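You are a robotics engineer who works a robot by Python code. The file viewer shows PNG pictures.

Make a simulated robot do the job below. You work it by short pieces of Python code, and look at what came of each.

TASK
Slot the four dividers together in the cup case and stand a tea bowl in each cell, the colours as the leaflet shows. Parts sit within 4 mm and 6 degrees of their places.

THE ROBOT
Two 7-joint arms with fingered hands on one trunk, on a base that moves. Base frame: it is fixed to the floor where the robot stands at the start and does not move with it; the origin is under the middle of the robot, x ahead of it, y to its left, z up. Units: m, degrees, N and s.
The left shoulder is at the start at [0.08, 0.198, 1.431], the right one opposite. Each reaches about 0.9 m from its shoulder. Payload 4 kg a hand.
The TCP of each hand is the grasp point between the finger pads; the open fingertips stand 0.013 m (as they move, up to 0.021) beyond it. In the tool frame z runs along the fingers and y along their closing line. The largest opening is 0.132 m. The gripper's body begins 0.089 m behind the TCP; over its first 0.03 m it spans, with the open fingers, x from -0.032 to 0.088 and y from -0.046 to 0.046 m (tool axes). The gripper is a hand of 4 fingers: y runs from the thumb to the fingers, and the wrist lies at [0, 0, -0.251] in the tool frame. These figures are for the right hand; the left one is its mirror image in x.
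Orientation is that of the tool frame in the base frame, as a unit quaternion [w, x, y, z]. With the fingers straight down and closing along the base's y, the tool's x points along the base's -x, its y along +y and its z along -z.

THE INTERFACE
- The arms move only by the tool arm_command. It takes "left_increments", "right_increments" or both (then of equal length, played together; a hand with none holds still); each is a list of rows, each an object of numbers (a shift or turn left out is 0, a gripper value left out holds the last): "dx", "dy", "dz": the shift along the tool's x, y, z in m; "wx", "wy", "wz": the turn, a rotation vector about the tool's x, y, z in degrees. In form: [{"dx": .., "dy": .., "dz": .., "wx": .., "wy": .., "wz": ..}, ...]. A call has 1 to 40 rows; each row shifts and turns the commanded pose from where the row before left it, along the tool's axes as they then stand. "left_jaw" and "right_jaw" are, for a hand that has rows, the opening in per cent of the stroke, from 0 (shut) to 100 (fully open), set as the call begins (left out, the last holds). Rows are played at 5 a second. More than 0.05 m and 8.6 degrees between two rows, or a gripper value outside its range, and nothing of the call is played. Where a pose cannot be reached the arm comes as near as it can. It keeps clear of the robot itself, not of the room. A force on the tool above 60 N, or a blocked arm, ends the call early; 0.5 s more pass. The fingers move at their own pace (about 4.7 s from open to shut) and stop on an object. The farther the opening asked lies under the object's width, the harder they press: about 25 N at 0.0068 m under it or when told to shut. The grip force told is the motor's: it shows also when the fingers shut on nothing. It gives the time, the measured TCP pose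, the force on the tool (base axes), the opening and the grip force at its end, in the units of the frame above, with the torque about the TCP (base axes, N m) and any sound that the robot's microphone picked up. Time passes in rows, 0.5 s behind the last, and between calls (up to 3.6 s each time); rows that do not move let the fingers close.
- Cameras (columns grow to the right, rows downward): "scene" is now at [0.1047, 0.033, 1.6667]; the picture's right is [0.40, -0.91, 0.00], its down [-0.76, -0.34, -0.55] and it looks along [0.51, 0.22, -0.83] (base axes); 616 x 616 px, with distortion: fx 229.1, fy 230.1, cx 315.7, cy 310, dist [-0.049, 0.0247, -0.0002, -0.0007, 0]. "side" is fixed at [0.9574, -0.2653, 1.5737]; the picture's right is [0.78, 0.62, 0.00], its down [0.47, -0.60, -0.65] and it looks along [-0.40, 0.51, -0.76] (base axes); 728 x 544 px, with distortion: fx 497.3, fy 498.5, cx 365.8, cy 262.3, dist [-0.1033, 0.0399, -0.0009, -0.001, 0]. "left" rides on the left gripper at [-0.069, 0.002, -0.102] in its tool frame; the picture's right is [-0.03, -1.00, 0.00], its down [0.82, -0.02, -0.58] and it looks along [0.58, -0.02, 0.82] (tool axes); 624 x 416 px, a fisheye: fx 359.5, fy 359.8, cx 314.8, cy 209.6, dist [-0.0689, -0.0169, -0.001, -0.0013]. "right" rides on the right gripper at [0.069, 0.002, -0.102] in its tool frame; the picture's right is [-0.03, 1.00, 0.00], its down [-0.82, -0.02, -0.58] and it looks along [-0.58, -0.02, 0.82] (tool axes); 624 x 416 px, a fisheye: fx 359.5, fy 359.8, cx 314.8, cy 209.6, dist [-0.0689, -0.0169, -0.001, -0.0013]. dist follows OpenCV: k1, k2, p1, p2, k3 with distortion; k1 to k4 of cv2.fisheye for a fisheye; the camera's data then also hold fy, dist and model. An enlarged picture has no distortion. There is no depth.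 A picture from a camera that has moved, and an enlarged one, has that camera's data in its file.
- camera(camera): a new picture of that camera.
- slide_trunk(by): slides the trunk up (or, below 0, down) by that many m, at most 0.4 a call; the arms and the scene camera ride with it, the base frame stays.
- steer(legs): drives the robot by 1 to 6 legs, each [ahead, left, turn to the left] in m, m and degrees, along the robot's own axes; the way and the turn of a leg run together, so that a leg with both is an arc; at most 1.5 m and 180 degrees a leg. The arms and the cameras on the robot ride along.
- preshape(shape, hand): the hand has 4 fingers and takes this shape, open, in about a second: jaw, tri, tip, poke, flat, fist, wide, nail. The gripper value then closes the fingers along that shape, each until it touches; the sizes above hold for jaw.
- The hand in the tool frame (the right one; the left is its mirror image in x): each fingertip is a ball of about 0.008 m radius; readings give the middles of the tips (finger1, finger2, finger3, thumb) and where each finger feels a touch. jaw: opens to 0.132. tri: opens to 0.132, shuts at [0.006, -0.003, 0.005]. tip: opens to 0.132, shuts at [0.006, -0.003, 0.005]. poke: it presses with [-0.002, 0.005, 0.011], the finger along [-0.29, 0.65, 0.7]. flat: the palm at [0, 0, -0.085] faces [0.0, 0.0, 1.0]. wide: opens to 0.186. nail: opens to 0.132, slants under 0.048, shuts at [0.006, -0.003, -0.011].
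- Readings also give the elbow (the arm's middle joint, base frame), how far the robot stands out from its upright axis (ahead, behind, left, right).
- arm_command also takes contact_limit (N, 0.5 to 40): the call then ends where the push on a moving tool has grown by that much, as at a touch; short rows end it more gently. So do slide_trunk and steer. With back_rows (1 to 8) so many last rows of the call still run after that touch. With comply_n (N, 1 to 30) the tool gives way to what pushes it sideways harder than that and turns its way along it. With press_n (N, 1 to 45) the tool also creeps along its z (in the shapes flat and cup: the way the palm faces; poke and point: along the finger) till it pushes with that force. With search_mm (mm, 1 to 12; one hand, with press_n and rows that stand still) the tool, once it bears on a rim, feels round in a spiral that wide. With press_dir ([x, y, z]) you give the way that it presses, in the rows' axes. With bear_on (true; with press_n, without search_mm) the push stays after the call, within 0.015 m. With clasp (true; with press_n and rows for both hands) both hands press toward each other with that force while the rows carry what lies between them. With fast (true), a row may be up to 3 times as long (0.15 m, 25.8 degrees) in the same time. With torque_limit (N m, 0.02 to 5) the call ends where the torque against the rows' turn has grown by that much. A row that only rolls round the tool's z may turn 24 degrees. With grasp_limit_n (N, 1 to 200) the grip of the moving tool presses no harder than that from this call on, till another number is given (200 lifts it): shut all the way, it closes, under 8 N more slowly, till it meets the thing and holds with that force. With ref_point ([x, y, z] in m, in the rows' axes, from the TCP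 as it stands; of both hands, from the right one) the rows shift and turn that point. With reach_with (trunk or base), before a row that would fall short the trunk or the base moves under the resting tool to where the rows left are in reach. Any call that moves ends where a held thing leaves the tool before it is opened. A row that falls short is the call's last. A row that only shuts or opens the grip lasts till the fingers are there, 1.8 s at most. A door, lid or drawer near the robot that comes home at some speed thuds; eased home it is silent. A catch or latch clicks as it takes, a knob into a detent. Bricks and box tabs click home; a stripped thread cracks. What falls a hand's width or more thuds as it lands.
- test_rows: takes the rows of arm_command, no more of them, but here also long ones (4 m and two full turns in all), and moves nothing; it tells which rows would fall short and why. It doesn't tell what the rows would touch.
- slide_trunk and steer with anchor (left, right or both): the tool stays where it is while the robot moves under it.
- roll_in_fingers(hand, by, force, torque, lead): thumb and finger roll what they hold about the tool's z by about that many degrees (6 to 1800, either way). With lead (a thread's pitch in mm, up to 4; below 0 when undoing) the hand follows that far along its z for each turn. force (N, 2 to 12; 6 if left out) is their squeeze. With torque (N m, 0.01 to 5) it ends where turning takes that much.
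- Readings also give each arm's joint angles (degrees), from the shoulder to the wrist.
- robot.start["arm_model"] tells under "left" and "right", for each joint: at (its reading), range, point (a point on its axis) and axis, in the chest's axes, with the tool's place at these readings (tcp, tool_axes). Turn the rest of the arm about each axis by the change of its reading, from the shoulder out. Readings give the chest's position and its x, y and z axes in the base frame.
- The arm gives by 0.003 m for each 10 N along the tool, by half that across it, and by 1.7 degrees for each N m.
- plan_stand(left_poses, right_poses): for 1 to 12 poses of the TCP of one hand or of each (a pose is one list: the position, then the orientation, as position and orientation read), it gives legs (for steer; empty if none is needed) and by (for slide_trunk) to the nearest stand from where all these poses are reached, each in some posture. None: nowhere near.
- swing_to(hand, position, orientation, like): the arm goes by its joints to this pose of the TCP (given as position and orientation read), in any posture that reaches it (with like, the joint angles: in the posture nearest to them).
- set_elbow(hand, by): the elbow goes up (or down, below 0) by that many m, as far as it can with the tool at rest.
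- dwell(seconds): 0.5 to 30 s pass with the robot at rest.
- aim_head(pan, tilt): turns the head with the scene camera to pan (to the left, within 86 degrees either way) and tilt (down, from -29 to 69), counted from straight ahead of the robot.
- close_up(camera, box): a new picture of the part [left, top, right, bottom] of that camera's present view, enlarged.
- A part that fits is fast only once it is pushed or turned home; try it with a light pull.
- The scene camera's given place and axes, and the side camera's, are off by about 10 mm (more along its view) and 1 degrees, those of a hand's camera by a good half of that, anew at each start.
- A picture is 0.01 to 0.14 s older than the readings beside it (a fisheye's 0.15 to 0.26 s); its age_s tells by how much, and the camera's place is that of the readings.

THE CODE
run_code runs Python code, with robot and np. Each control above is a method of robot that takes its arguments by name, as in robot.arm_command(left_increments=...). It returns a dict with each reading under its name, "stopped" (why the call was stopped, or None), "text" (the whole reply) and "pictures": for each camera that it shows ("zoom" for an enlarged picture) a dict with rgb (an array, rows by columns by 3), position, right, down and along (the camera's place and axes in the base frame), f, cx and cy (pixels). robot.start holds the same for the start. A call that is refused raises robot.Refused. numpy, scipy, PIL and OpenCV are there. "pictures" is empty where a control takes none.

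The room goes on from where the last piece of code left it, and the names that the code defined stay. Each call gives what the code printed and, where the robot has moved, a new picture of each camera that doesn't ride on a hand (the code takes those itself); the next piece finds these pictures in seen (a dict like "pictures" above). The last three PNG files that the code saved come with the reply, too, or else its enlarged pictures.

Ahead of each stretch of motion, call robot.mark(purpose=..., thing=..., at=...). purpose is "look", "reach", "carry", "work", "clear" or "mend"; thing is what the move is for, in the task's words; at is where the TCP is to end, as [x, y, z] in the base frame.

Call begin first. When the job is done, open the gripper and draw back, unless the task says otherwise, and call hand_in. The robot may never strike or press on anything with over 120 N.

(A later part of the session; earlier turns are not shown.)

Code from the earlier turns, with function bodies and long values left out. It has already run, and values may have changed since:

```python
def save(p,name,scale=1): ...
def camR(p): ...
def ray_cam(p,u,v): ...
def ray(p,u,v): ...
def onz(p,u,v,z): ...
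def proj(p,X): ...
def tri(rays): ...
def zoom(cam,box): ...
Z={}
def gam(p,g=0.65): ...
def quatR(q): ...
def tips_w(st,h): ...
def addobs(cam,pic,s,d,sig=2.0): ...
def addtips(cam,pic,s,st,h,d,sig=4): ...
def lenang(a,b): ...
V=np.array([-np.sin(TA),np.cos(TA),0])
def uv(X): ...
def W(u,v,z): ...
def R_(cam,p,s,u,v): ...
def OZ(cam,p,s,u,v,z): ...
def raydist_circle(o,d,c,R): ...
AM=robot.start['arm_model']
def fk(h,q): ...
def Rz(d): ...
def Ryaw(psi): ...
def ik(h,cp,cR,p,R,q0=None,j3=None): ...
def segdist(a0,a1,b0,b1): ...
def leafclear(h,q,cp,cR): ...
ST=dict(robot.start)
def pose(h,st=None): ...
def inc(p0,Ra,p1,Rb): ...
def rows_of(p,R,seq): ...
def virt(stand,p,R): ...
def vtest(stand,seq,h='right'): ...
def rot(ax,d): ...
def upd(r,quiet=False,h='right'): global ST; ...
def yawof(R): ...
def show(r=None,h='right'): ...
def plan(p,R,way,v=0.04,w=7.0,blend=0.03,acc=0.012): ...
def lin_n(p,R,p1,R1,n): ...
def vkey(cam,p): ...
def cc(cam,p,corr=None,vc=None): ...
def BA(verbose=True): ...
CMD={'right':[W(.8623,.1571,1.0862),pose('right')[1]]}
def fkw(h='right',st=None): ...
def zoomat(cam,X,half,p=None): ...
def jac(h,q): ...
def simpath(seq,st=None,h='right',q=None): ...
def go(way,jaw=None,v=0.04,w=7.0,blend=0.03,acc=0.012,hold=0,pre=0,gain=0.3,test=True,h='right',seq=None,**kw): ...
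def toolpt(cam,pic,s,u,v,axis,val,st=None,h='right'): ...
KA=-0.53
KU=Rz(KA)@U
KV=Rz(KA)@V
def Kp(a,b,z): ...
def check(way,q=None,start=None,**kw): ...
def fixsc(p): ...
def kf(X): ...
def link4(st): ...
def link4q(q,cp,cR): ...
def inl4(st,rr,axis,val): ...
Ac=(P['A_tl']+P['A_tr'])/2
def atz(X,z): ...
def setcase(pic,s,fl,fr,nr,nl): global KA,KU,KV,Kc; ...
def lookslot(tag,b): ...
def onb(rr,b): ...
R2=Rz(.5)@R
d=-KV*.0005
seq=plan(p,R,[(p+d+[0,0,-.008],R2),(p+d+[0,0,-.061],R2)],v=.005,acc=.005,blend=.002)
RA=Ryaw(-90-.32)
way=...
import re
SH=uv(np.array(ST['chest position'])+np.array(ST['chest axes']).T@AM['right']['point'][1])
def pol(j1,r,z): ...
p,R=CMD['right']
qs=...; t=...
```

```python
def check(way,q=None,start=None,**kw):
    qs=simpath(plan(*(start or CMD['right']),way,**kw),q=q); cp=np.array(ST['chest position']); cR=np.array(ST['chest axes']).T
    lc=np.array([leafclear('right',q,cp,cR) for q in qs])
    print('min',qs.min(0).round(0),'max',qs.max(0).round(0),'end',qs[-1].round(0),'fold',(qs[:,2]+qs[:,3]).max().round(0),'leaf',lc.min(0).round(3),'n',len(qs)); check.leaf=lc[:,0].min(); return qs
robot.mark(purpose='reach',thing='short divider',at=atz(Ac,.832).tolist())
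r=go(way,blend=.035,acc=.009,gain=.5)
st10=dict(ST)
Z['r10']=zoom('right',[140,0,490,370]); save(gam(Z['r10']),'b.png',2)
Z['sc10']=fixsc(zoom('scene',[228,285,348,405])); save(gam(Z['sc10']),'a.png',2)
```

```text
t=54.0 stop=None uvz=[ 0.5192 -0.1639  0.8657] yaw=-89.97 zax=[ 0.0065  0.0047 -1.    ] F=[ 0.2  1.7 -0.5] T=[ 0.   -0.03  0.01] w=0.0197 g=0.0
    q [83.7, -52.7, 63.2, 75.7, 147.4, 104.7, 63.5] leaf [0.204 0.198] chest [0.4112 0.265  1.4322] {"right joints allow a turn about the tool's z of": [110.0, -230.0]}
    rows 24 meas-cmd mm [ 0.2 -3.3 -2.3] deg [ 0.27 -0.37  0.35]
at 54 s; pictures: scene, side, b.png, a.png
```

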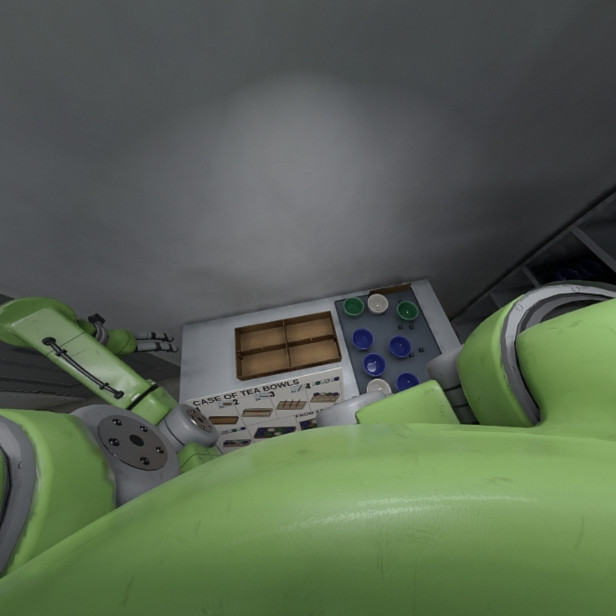

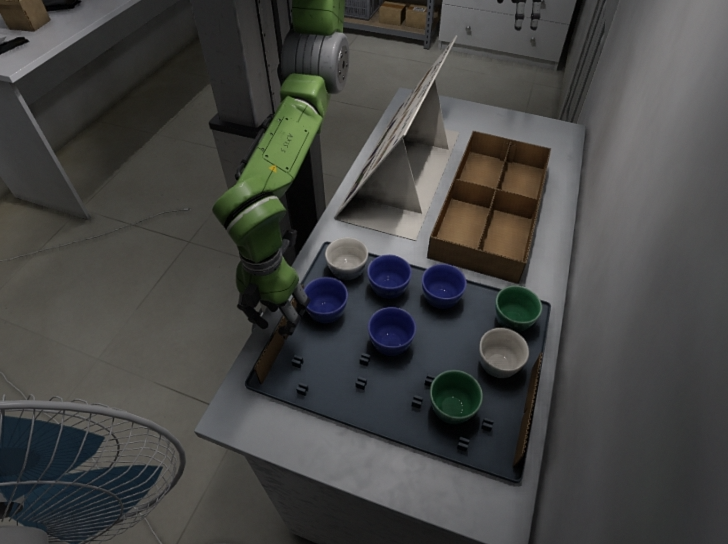

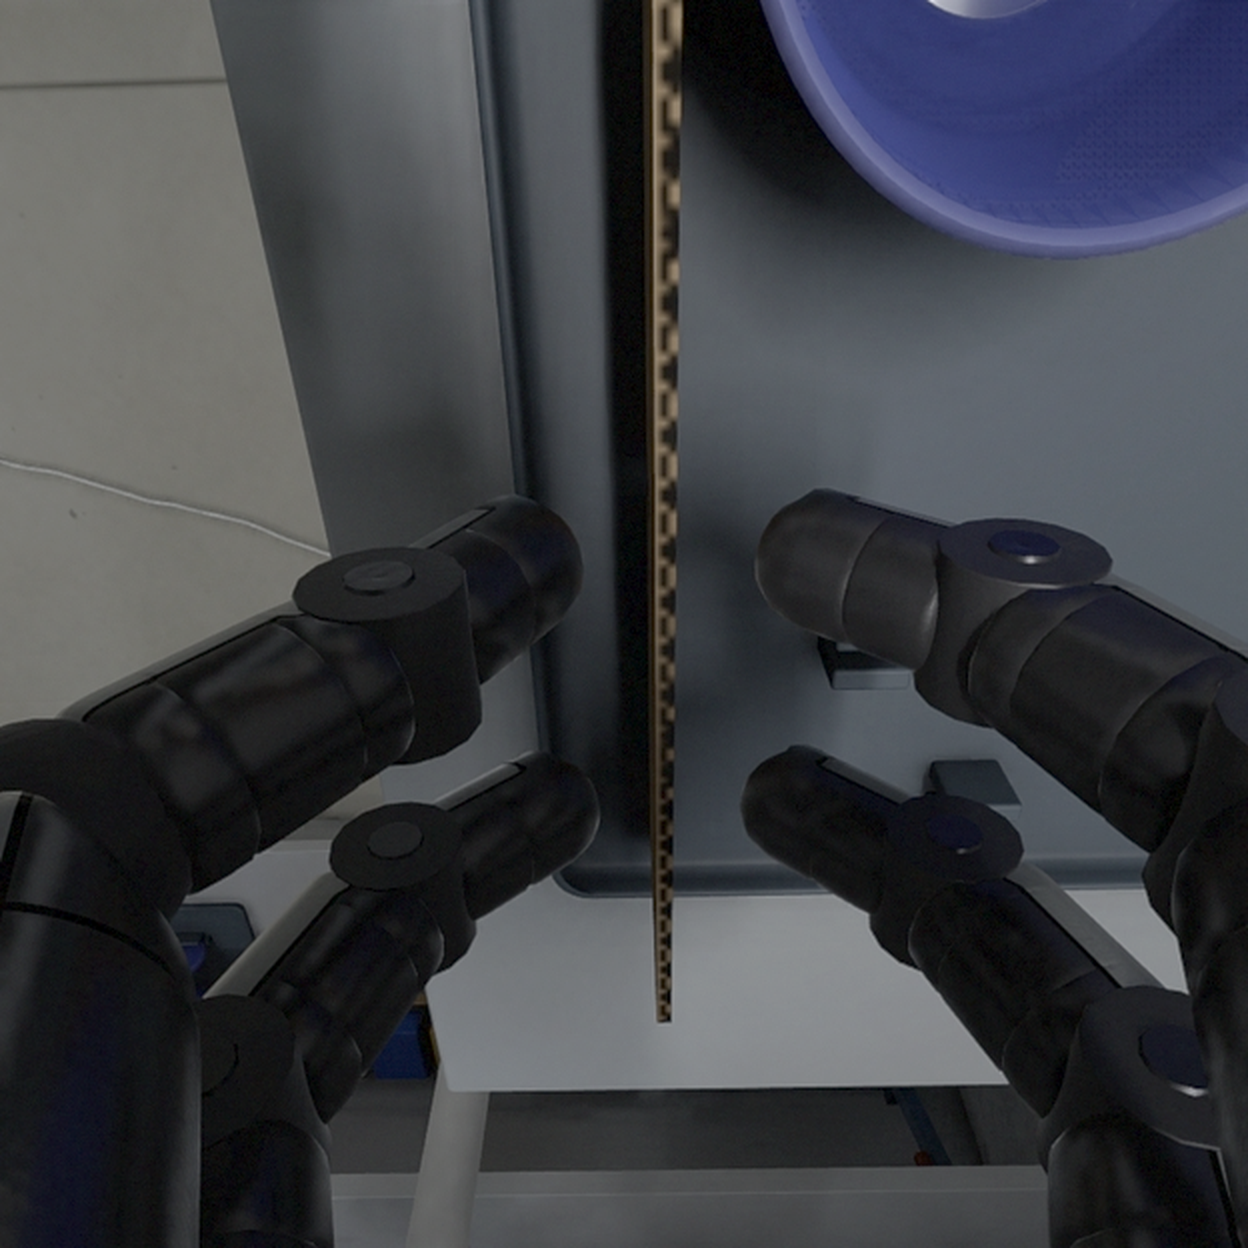

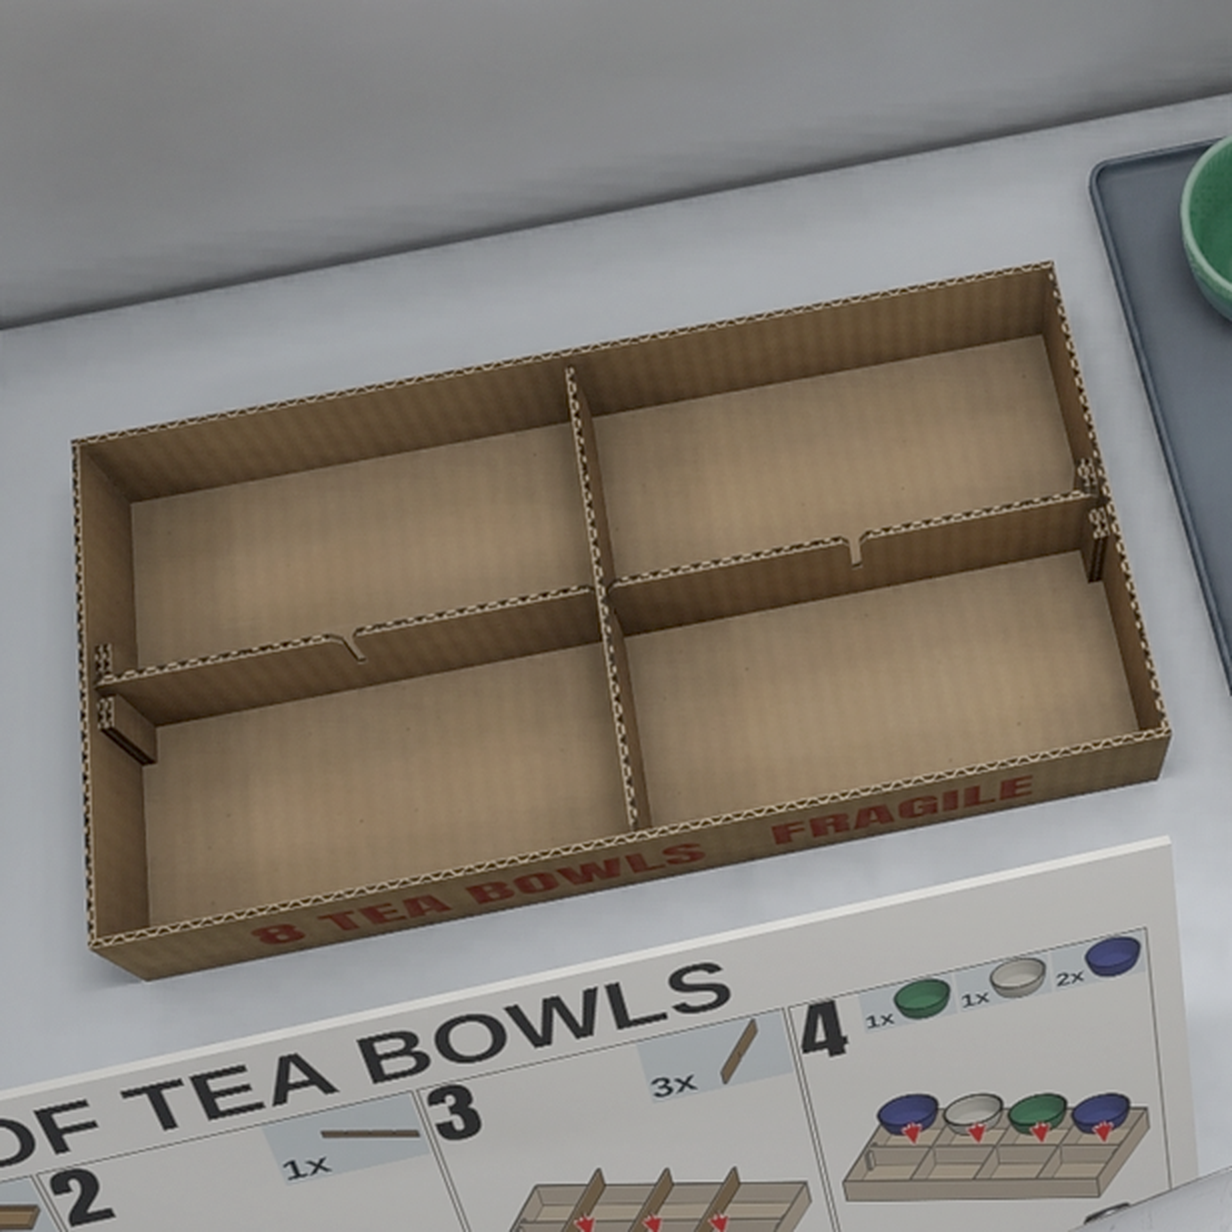

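```python
setcase(Z['sc10'],2,(71,439),(1051.5,260.5),(1171,734),(89,947))
print([kf(OZ('scene',Z['sc10'],2,*x,.8145)) for x in [(361,658),(857,564)]])
e=toolpt('right',Z['r10'],2,665,1021,2,.8665-.8438); n=toolpt('right',Z['r10'],2,668,5,2,.8665-.8438); print(e,n)
p,R=pose('right'); off=R@np.array([e[0]+.0905,(e[1]+n[1])/2,.8665-.833])
print(uv(off))
tg=CMD['right'][0]+off
robot.mark(purpose='reach',thing='short divider',at=tg.tolist())
r=go([(tg,RA)],v=.012,acc=.007,gain=.3)
r=go([],jaw=0,hold=2,gain=0,grasp_limit_n=14)
Z['r11']=zoom('right',[140,0,490,370]); save(gam(Z['r11']),'b.png',2)
```

```text
case [0.8093 0.3186 0.8465] -0.8 [array([0.0969, 0.1929]), array([ 0.097 , -0.1926]), array([-0.097, -0.193]), array([-0.0969,  0.1927])]
[array([-0.0006,  0.097 ,  0.8145]), array([-0.0007, -0.0951,  0.8145])]
[-0.0867 -0.0008  0.0227] [ 0.0723 -0.0008  0.0227]
[-0.0006  0.004  -0.0335]
t=55.5 stop=None uvz=[ 0.5172 -0.1595  0.8331] yaw=-90.54 zax=[ 0.0023 -0.0033 -1.    ] F=[ 0.4  0.2 -0.6] T=[0.03 0.01 0.02] w=0.0197 g=0.1
    q [83.9, -49.9, 58.0, 73.7, 150.3, 98.0, 66.9] leaf [0.195 0.192] chest [0.4111 0.2653 1.4322] {"right joints allow a turn about the tool's z of": [110.0, -240.0]}
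    rows 5 meas-cmd mm [-1.3 -1.2 -0.3] deg [-0.19 -0.13 -0.22]
t=57.0 stop=None uvz=[ 0.5177 -0.1592  0.8329] yaw=-90.54 zax=[ 0.0023 -0.0033 -1.    ] F=[-0.2 -0.   0.3] T=[ 0.01 -0.03  0.  ] w=0.0022 g=13.5
    q [83.7, -49.9, 57.9, 73.7, 150.3, 97.9, 67.0] leaf [0.195 0.192] chest [0.4112 0.2652 1.4322] {'left_mean force': [0.27, 0.08, -0.05], 'right_mean force': [-0.16, 0.24, 0.21], 'right_touch': [[0.019, 0.0002, 0.005], [-0.018, -0.0005, 0.0048], [-0.0178, -0.0037, 0.0057], [0.0192, -0.0032, 0.004]], "right joints allow a turn about the tool's z of": [110.0, -240.0]}
    rows 2 meas-cmd mm [-0.4 -0.6 -0.4] deg [-0.06 -0.04 -0.07]
at 57 s; pictures: scene, side, b.png
```

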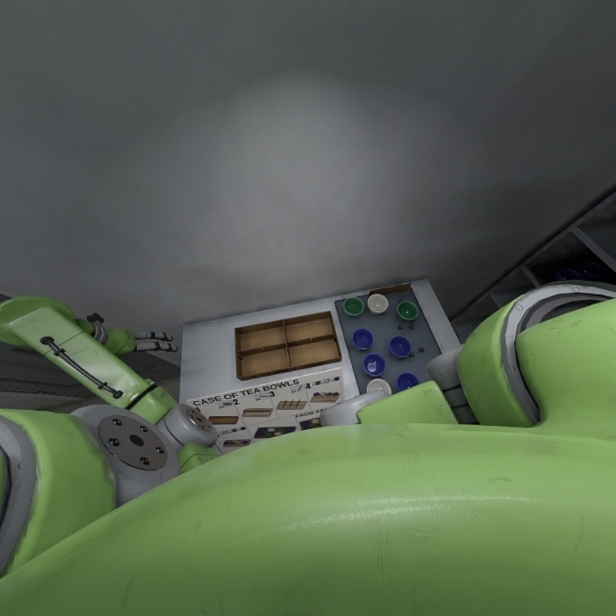

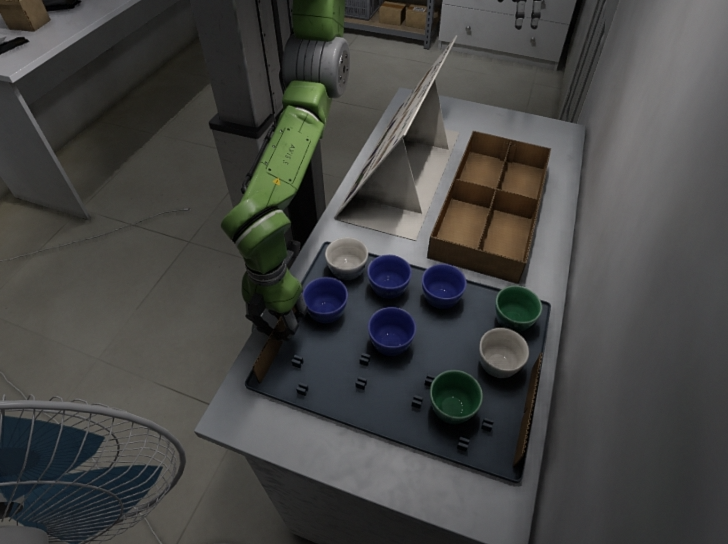

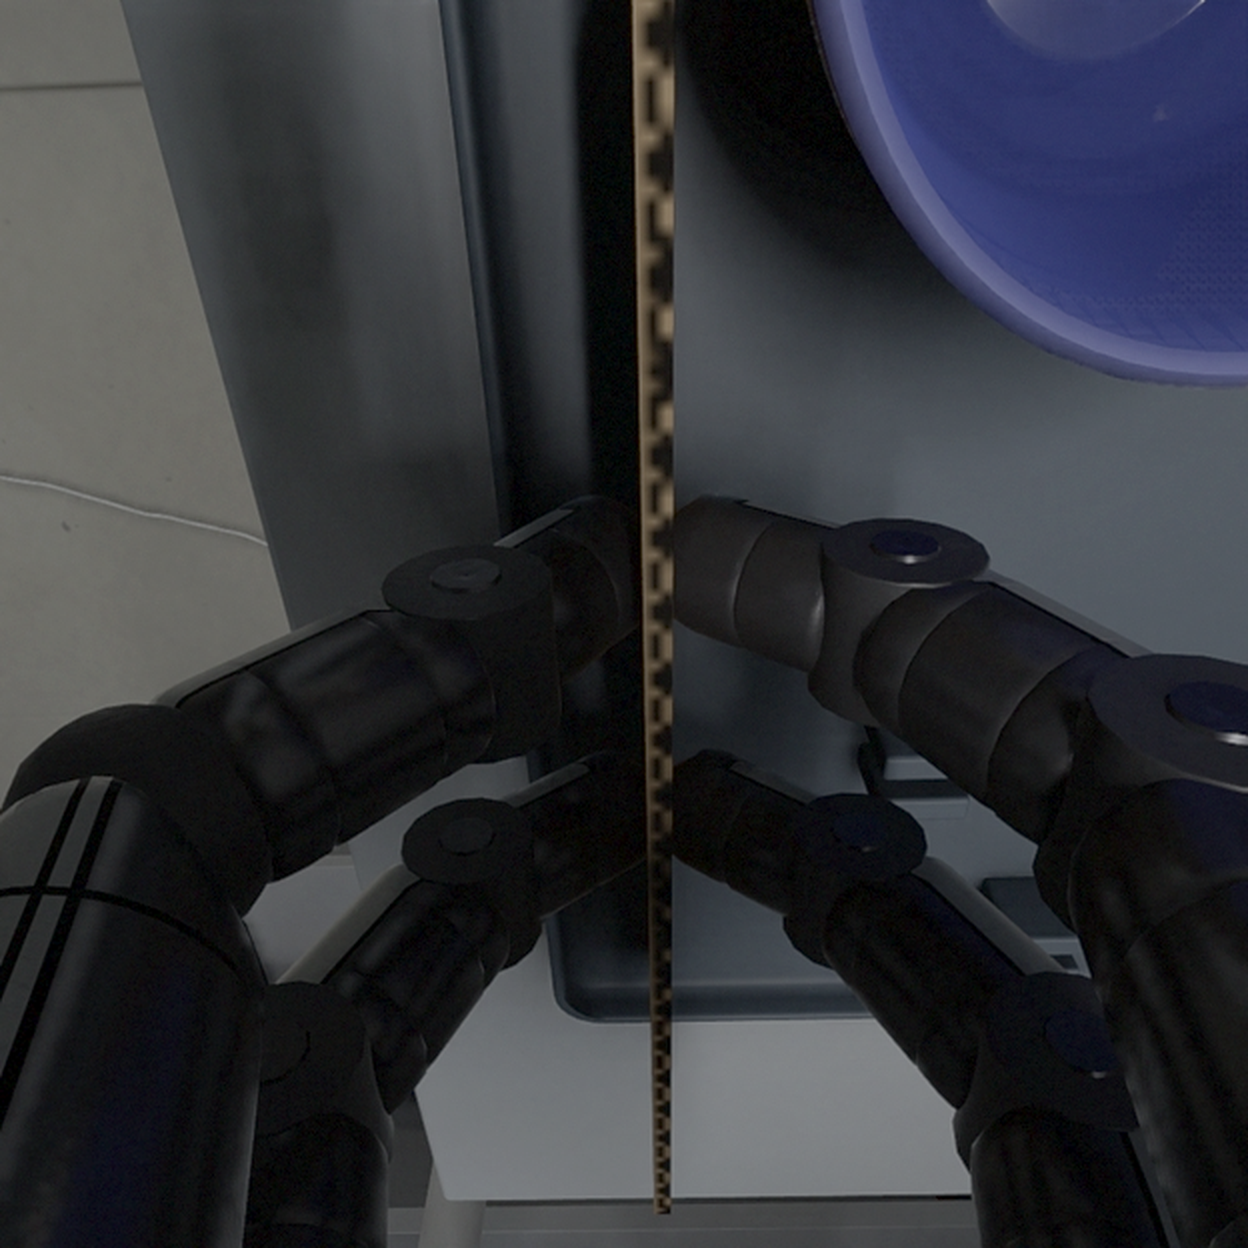

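```python
e=toolpt('right',Z['r11'],2,662,1213,2,-.011); print(e)
p,R=CMD['right']; b=.097+.0018
way=[(p+[0,0,.085]-V*.02,R),(W(.66,-.20,.922),Ryaw(-70)),(W(.83,-.04,.922),Ryaw(-40)),(Kp(0,b-.03,.922),Ryaw(KA)),(Kp(0,b,.907),Ryaw(KA))]
qs=check(way,blend=.025); check(way+[(Kp(0,b,.831),Ryaw(KA))],blend=.025)
assert (qs[:,2]+qs[:,3]).max()<151
robot.mark(purpose='carry',thing='short divider',at=Kp(0,b,.832).tolist())
r=go(way,blend=.025,acc=.009,gain=.5)
lookslot('12',.096)
```

```text
[-0.095  -0.0013 -0.011 ]
min [-47. -55.  46.  40. 139. 100.  60.] max [ 84.   5.  71.  78. 149. 120. 102.] end [-47.   5.  46.  40. 144. 111. 102.] fold 149.0 leaf [0.104 0.144] n 27
min [-47. -55.  31.  35. 139.  95.  60.] max [ 84.  13.  71.  78. 151. 120. 110.] end [-47.  13.  31.  35. 151.  95. 110.] fold 149.0 leaf [0.087 0.131] n 29
t=63.6 stop=None uvz=[0.8112 0.4177 0.9069] yaw=-0.82 zax=[ 0.  0. -1.] F=[-0.2  0.3 -0.7] T=[ 0.01 -0.03 -0.01] w=0.0023 g=13.7
    q [-47.3, 6.1, 40.3, 47.1, 142.1, 114.4, 100.5] leaf [0.109 0.135] chest [0.4125 0.2662 1.4339] {'right_touch': [[0.0182, -0.0001, 0.0041], [-0.0177, 0.0001, 0.0053], [-0.0179, -0.0036, 0.0052], [0.0191, -0.0019, 0.0041]], "right joints allow a turn about the tool's z of": [70.0, -280.0]}
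    rows 28 meas-cmd mm [ 0.5  0.3 -0.1] deg [ 0.    0.   -0.02]
at 64 s; pictures: scene, side, a.png, b.png, c.png
```

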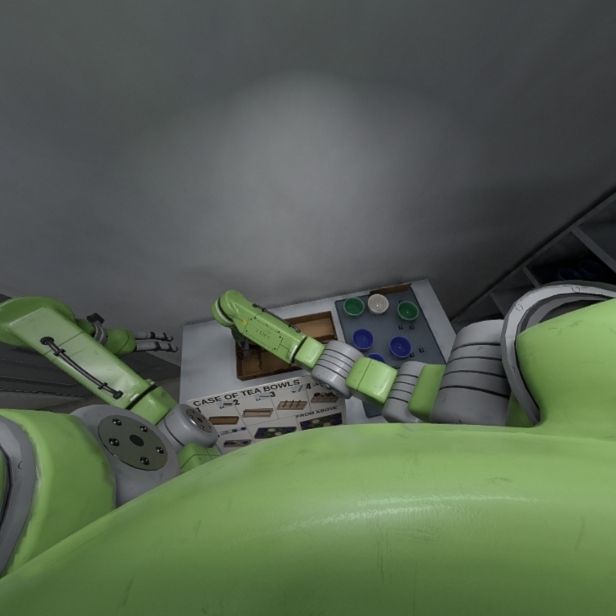

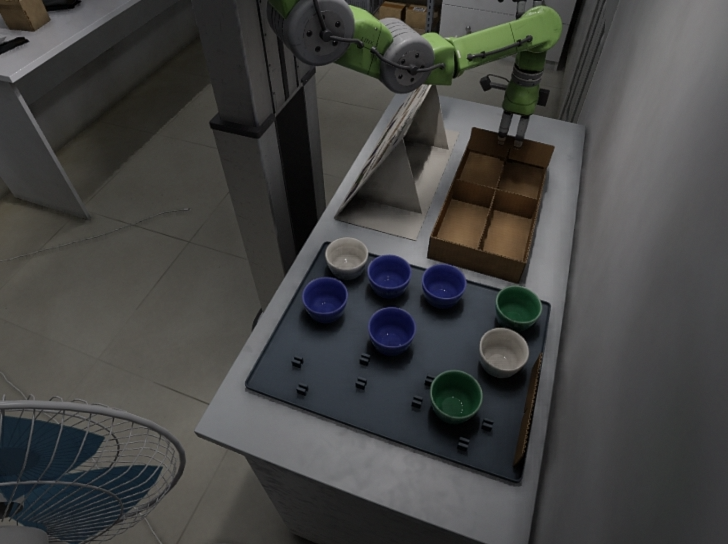

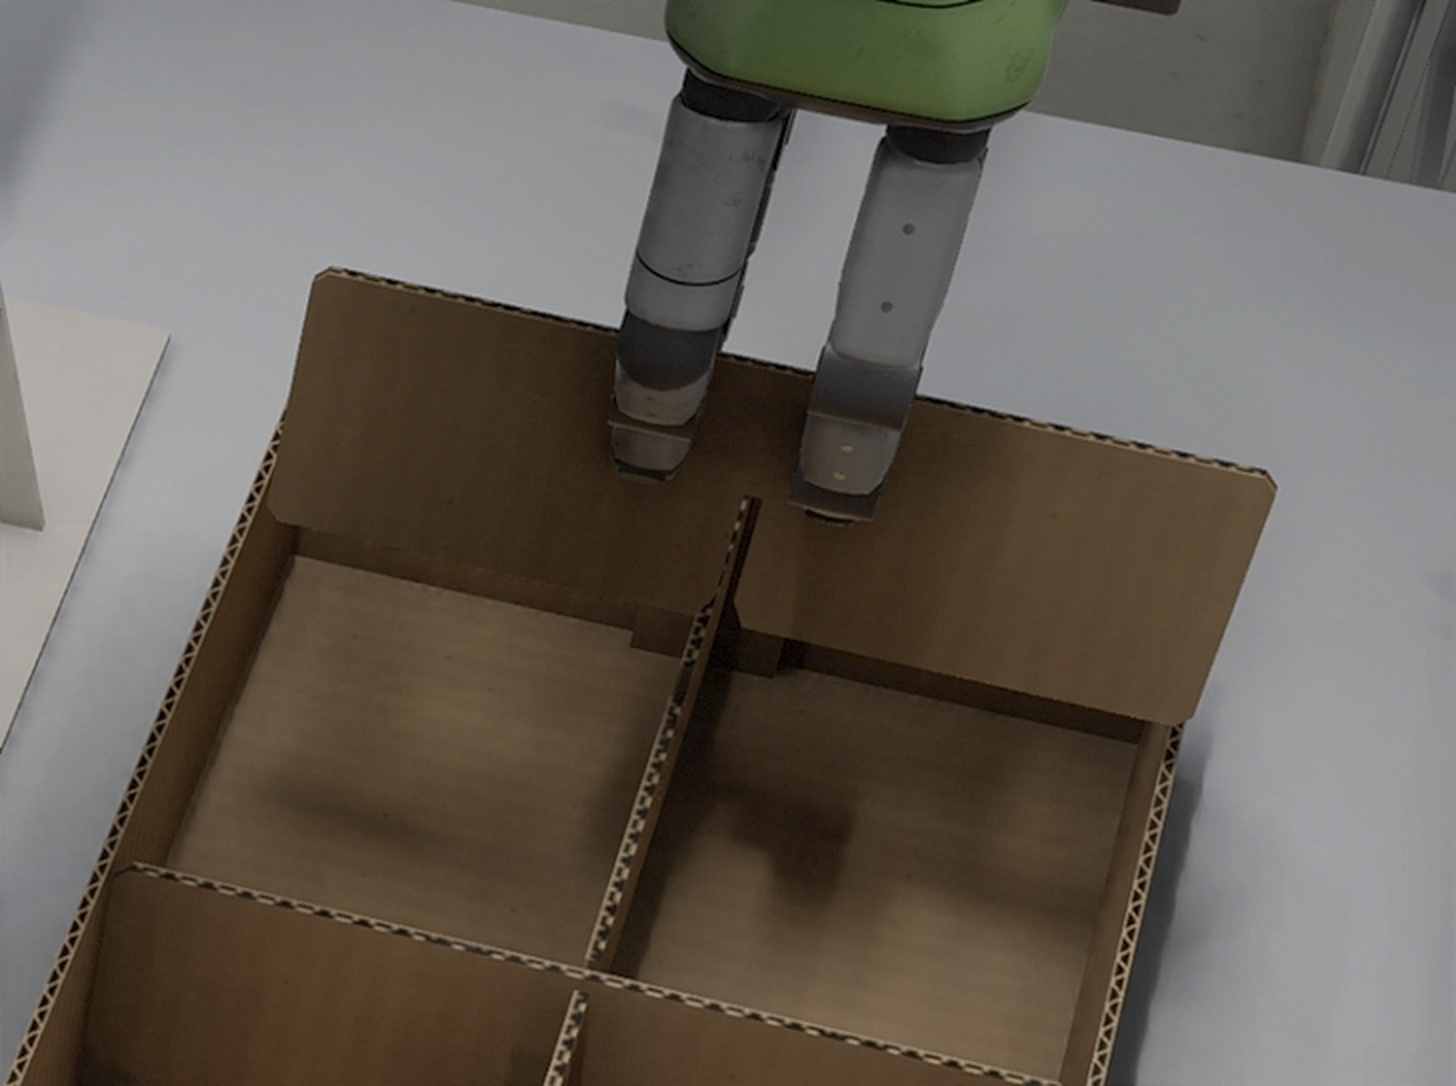

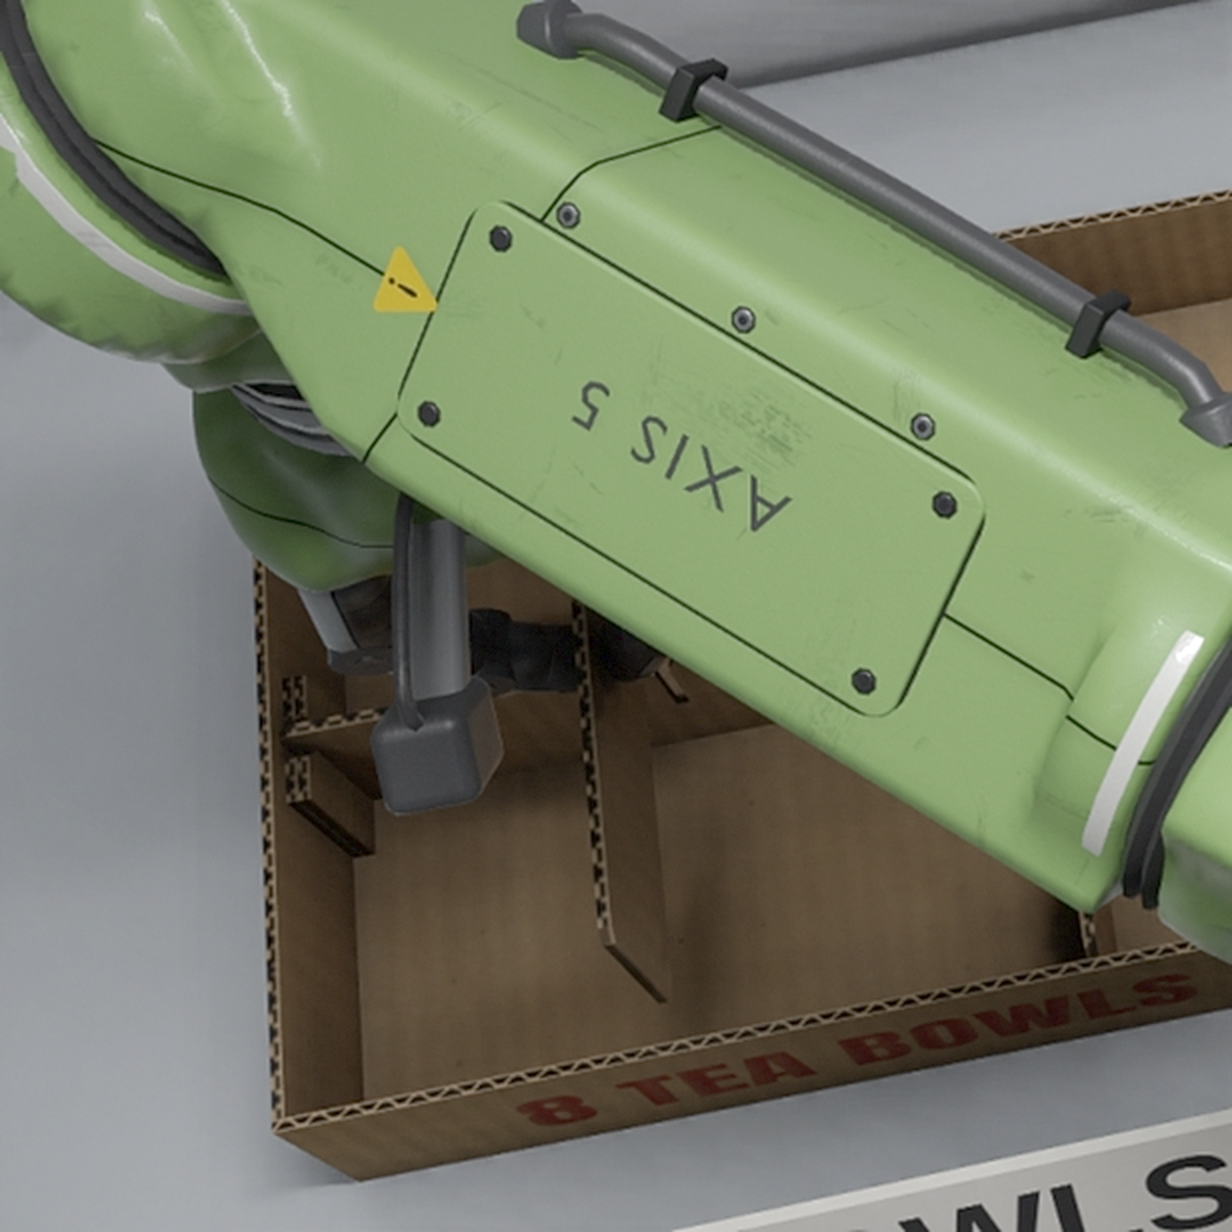

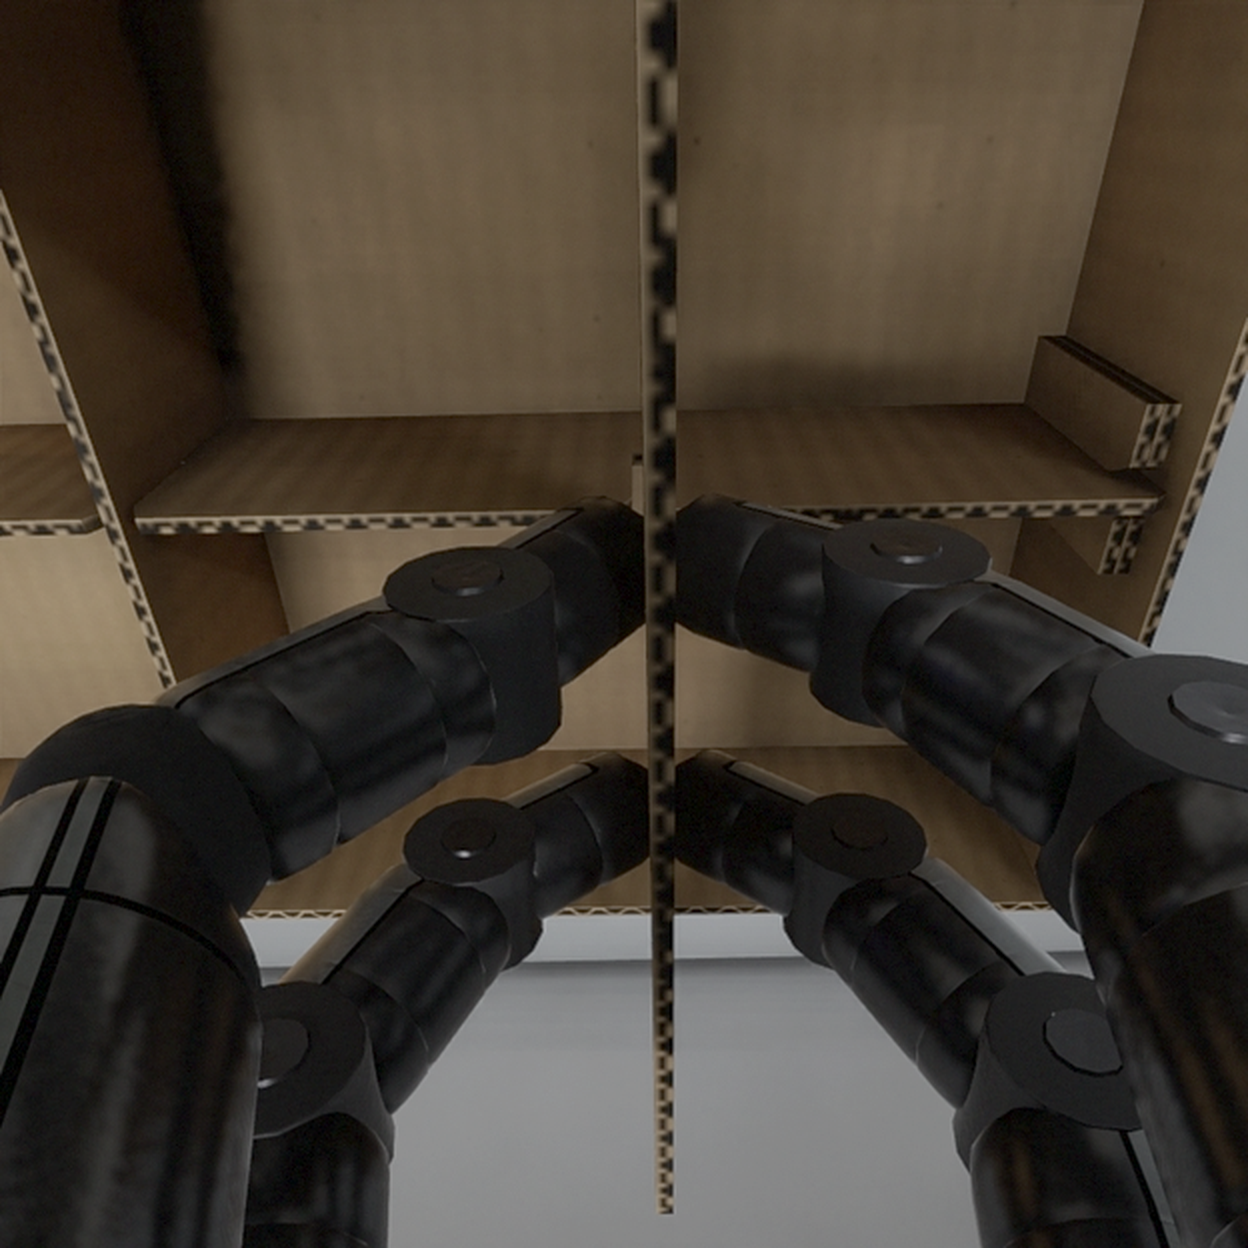

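```python
def meas(tag,sc_tn,sc_mid,sc_bn,sd_tn,sd_tf,sd_slot,sd_bn,sd_bf,sd_L):
    sc,sd=Z['sc'+tag],Z['sd'+tag]
    X,e=tri([R_('scene',sc,2,*sc_tn),R_('side',sd,2,*sd_tn)]); print('top near',kf(X),e)
    Y=OZ('scene',sc,2,*sc_mid,X[2]); print('top mid',kf(Y),'near(scene only)',kf(OZ('scene',sc,2,*sc_tn,X[2])))
    X2,e=tri([R_('scene',sc,2,*sc_bn),R_('side',sd,2,*sd_bn)]); print('bot near (right face)',kf(X2),e)
    b=kf(X)[1]
    for n,x,bb in [('top near',sd_tn,b),('top far',sd_tf,b),('slot',sd_slot,b-.0015),('bot near',sd_bn,b-.0015),('bot far',sd_bf,b-.0015)]: print(n,kf(onb(R_('side',sd,2,*x),bb)))
    print('L',kf(OZ('side',sd,2,*sd_L,.8435)))
meas('12',(602,929),(578,605),(667,994),(332,270),(1267,472),(753,497),(277,521),(1177,724),(650,795))
```

```text
top near [-0.0868  0.0967  0.9208] [0.0001, 0.0001]
top mid [-0.0124  0.0964  0.9208] near(scene only) [-0.0867  0.0968  0.9208]
bot near (right face) [-0.0879  0.0964  0.8602] [0.0004, 0.0004]
top near [-0.0869  0.0967  0.9207]
top far [0.094  0.0967 0.9199]
slot [0.003  0.0952 0.891 ]
bot near [-0.0881  0.0952  0.8608]
bot far [0.0937 0.0952 0.8603]
L [-0.0003  0.058   0.8435]
at 64 s; pictures: none, as the robot has not moved
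```

```python
p,R=CMD['right']; R2=Rz(.2)@R; d=-KU*.0042-KV*.0004
seq=plan(p,R,[(p+d+[0,0,-.007],R2),(p+d+[0,0,-.079],R2)],v=.005,acc=.005,blend=.002)
robot.mark(purpose='carry',thing='short divider',at=(p+d+[0,0,-.076]).tolist())
r=go([],seq=seq,contact_limit=3.5,gain=.3)
lookslot('13',.096)
```

```text
t=67.8 stop=stopped in row 17 (right hand): the force on the tool changed by as much as was asked; the commanded pose now lies on the row's line, as far along as the tool got uvz=[0.8065 0.4183 0.832 ] yaw=-0.37 zax=[ 0.0017 -0.0023 -1.    ] F=[ 0.2 -0.6 -0.4] T=[ 0.02 -0.02 -0.03] w=0.0022 g=14.7
    q [-47.9, 12.9, 26.8, 42.1, 149.9, 98.1, 108.4] leaf [0.079 0.122] chest [0.4127 0.2663 1.4339] {'right_touch': [[0.0178, 0.0008, 0.0045], [-0.0188, -0.0008, 0.0049], [-0.0175, -0.0031, 0.0043], [0.0186, -0.0023, 0.0041]], "right joints allow a turn about the tool's z of": [60.0, -280.0], 'stopped in row 17 (right hand)': "the force on the tool changed by as much as was asked; the commanded pose now lies on the row's line, as far along as the tool got"}
    rows 17 meas-cmd mm [-0.2  1.1  4. ] deg [-0.13 -0.09  0.25]
at 68 s; pictures: scene, side, a.png, b.png, c.png
```

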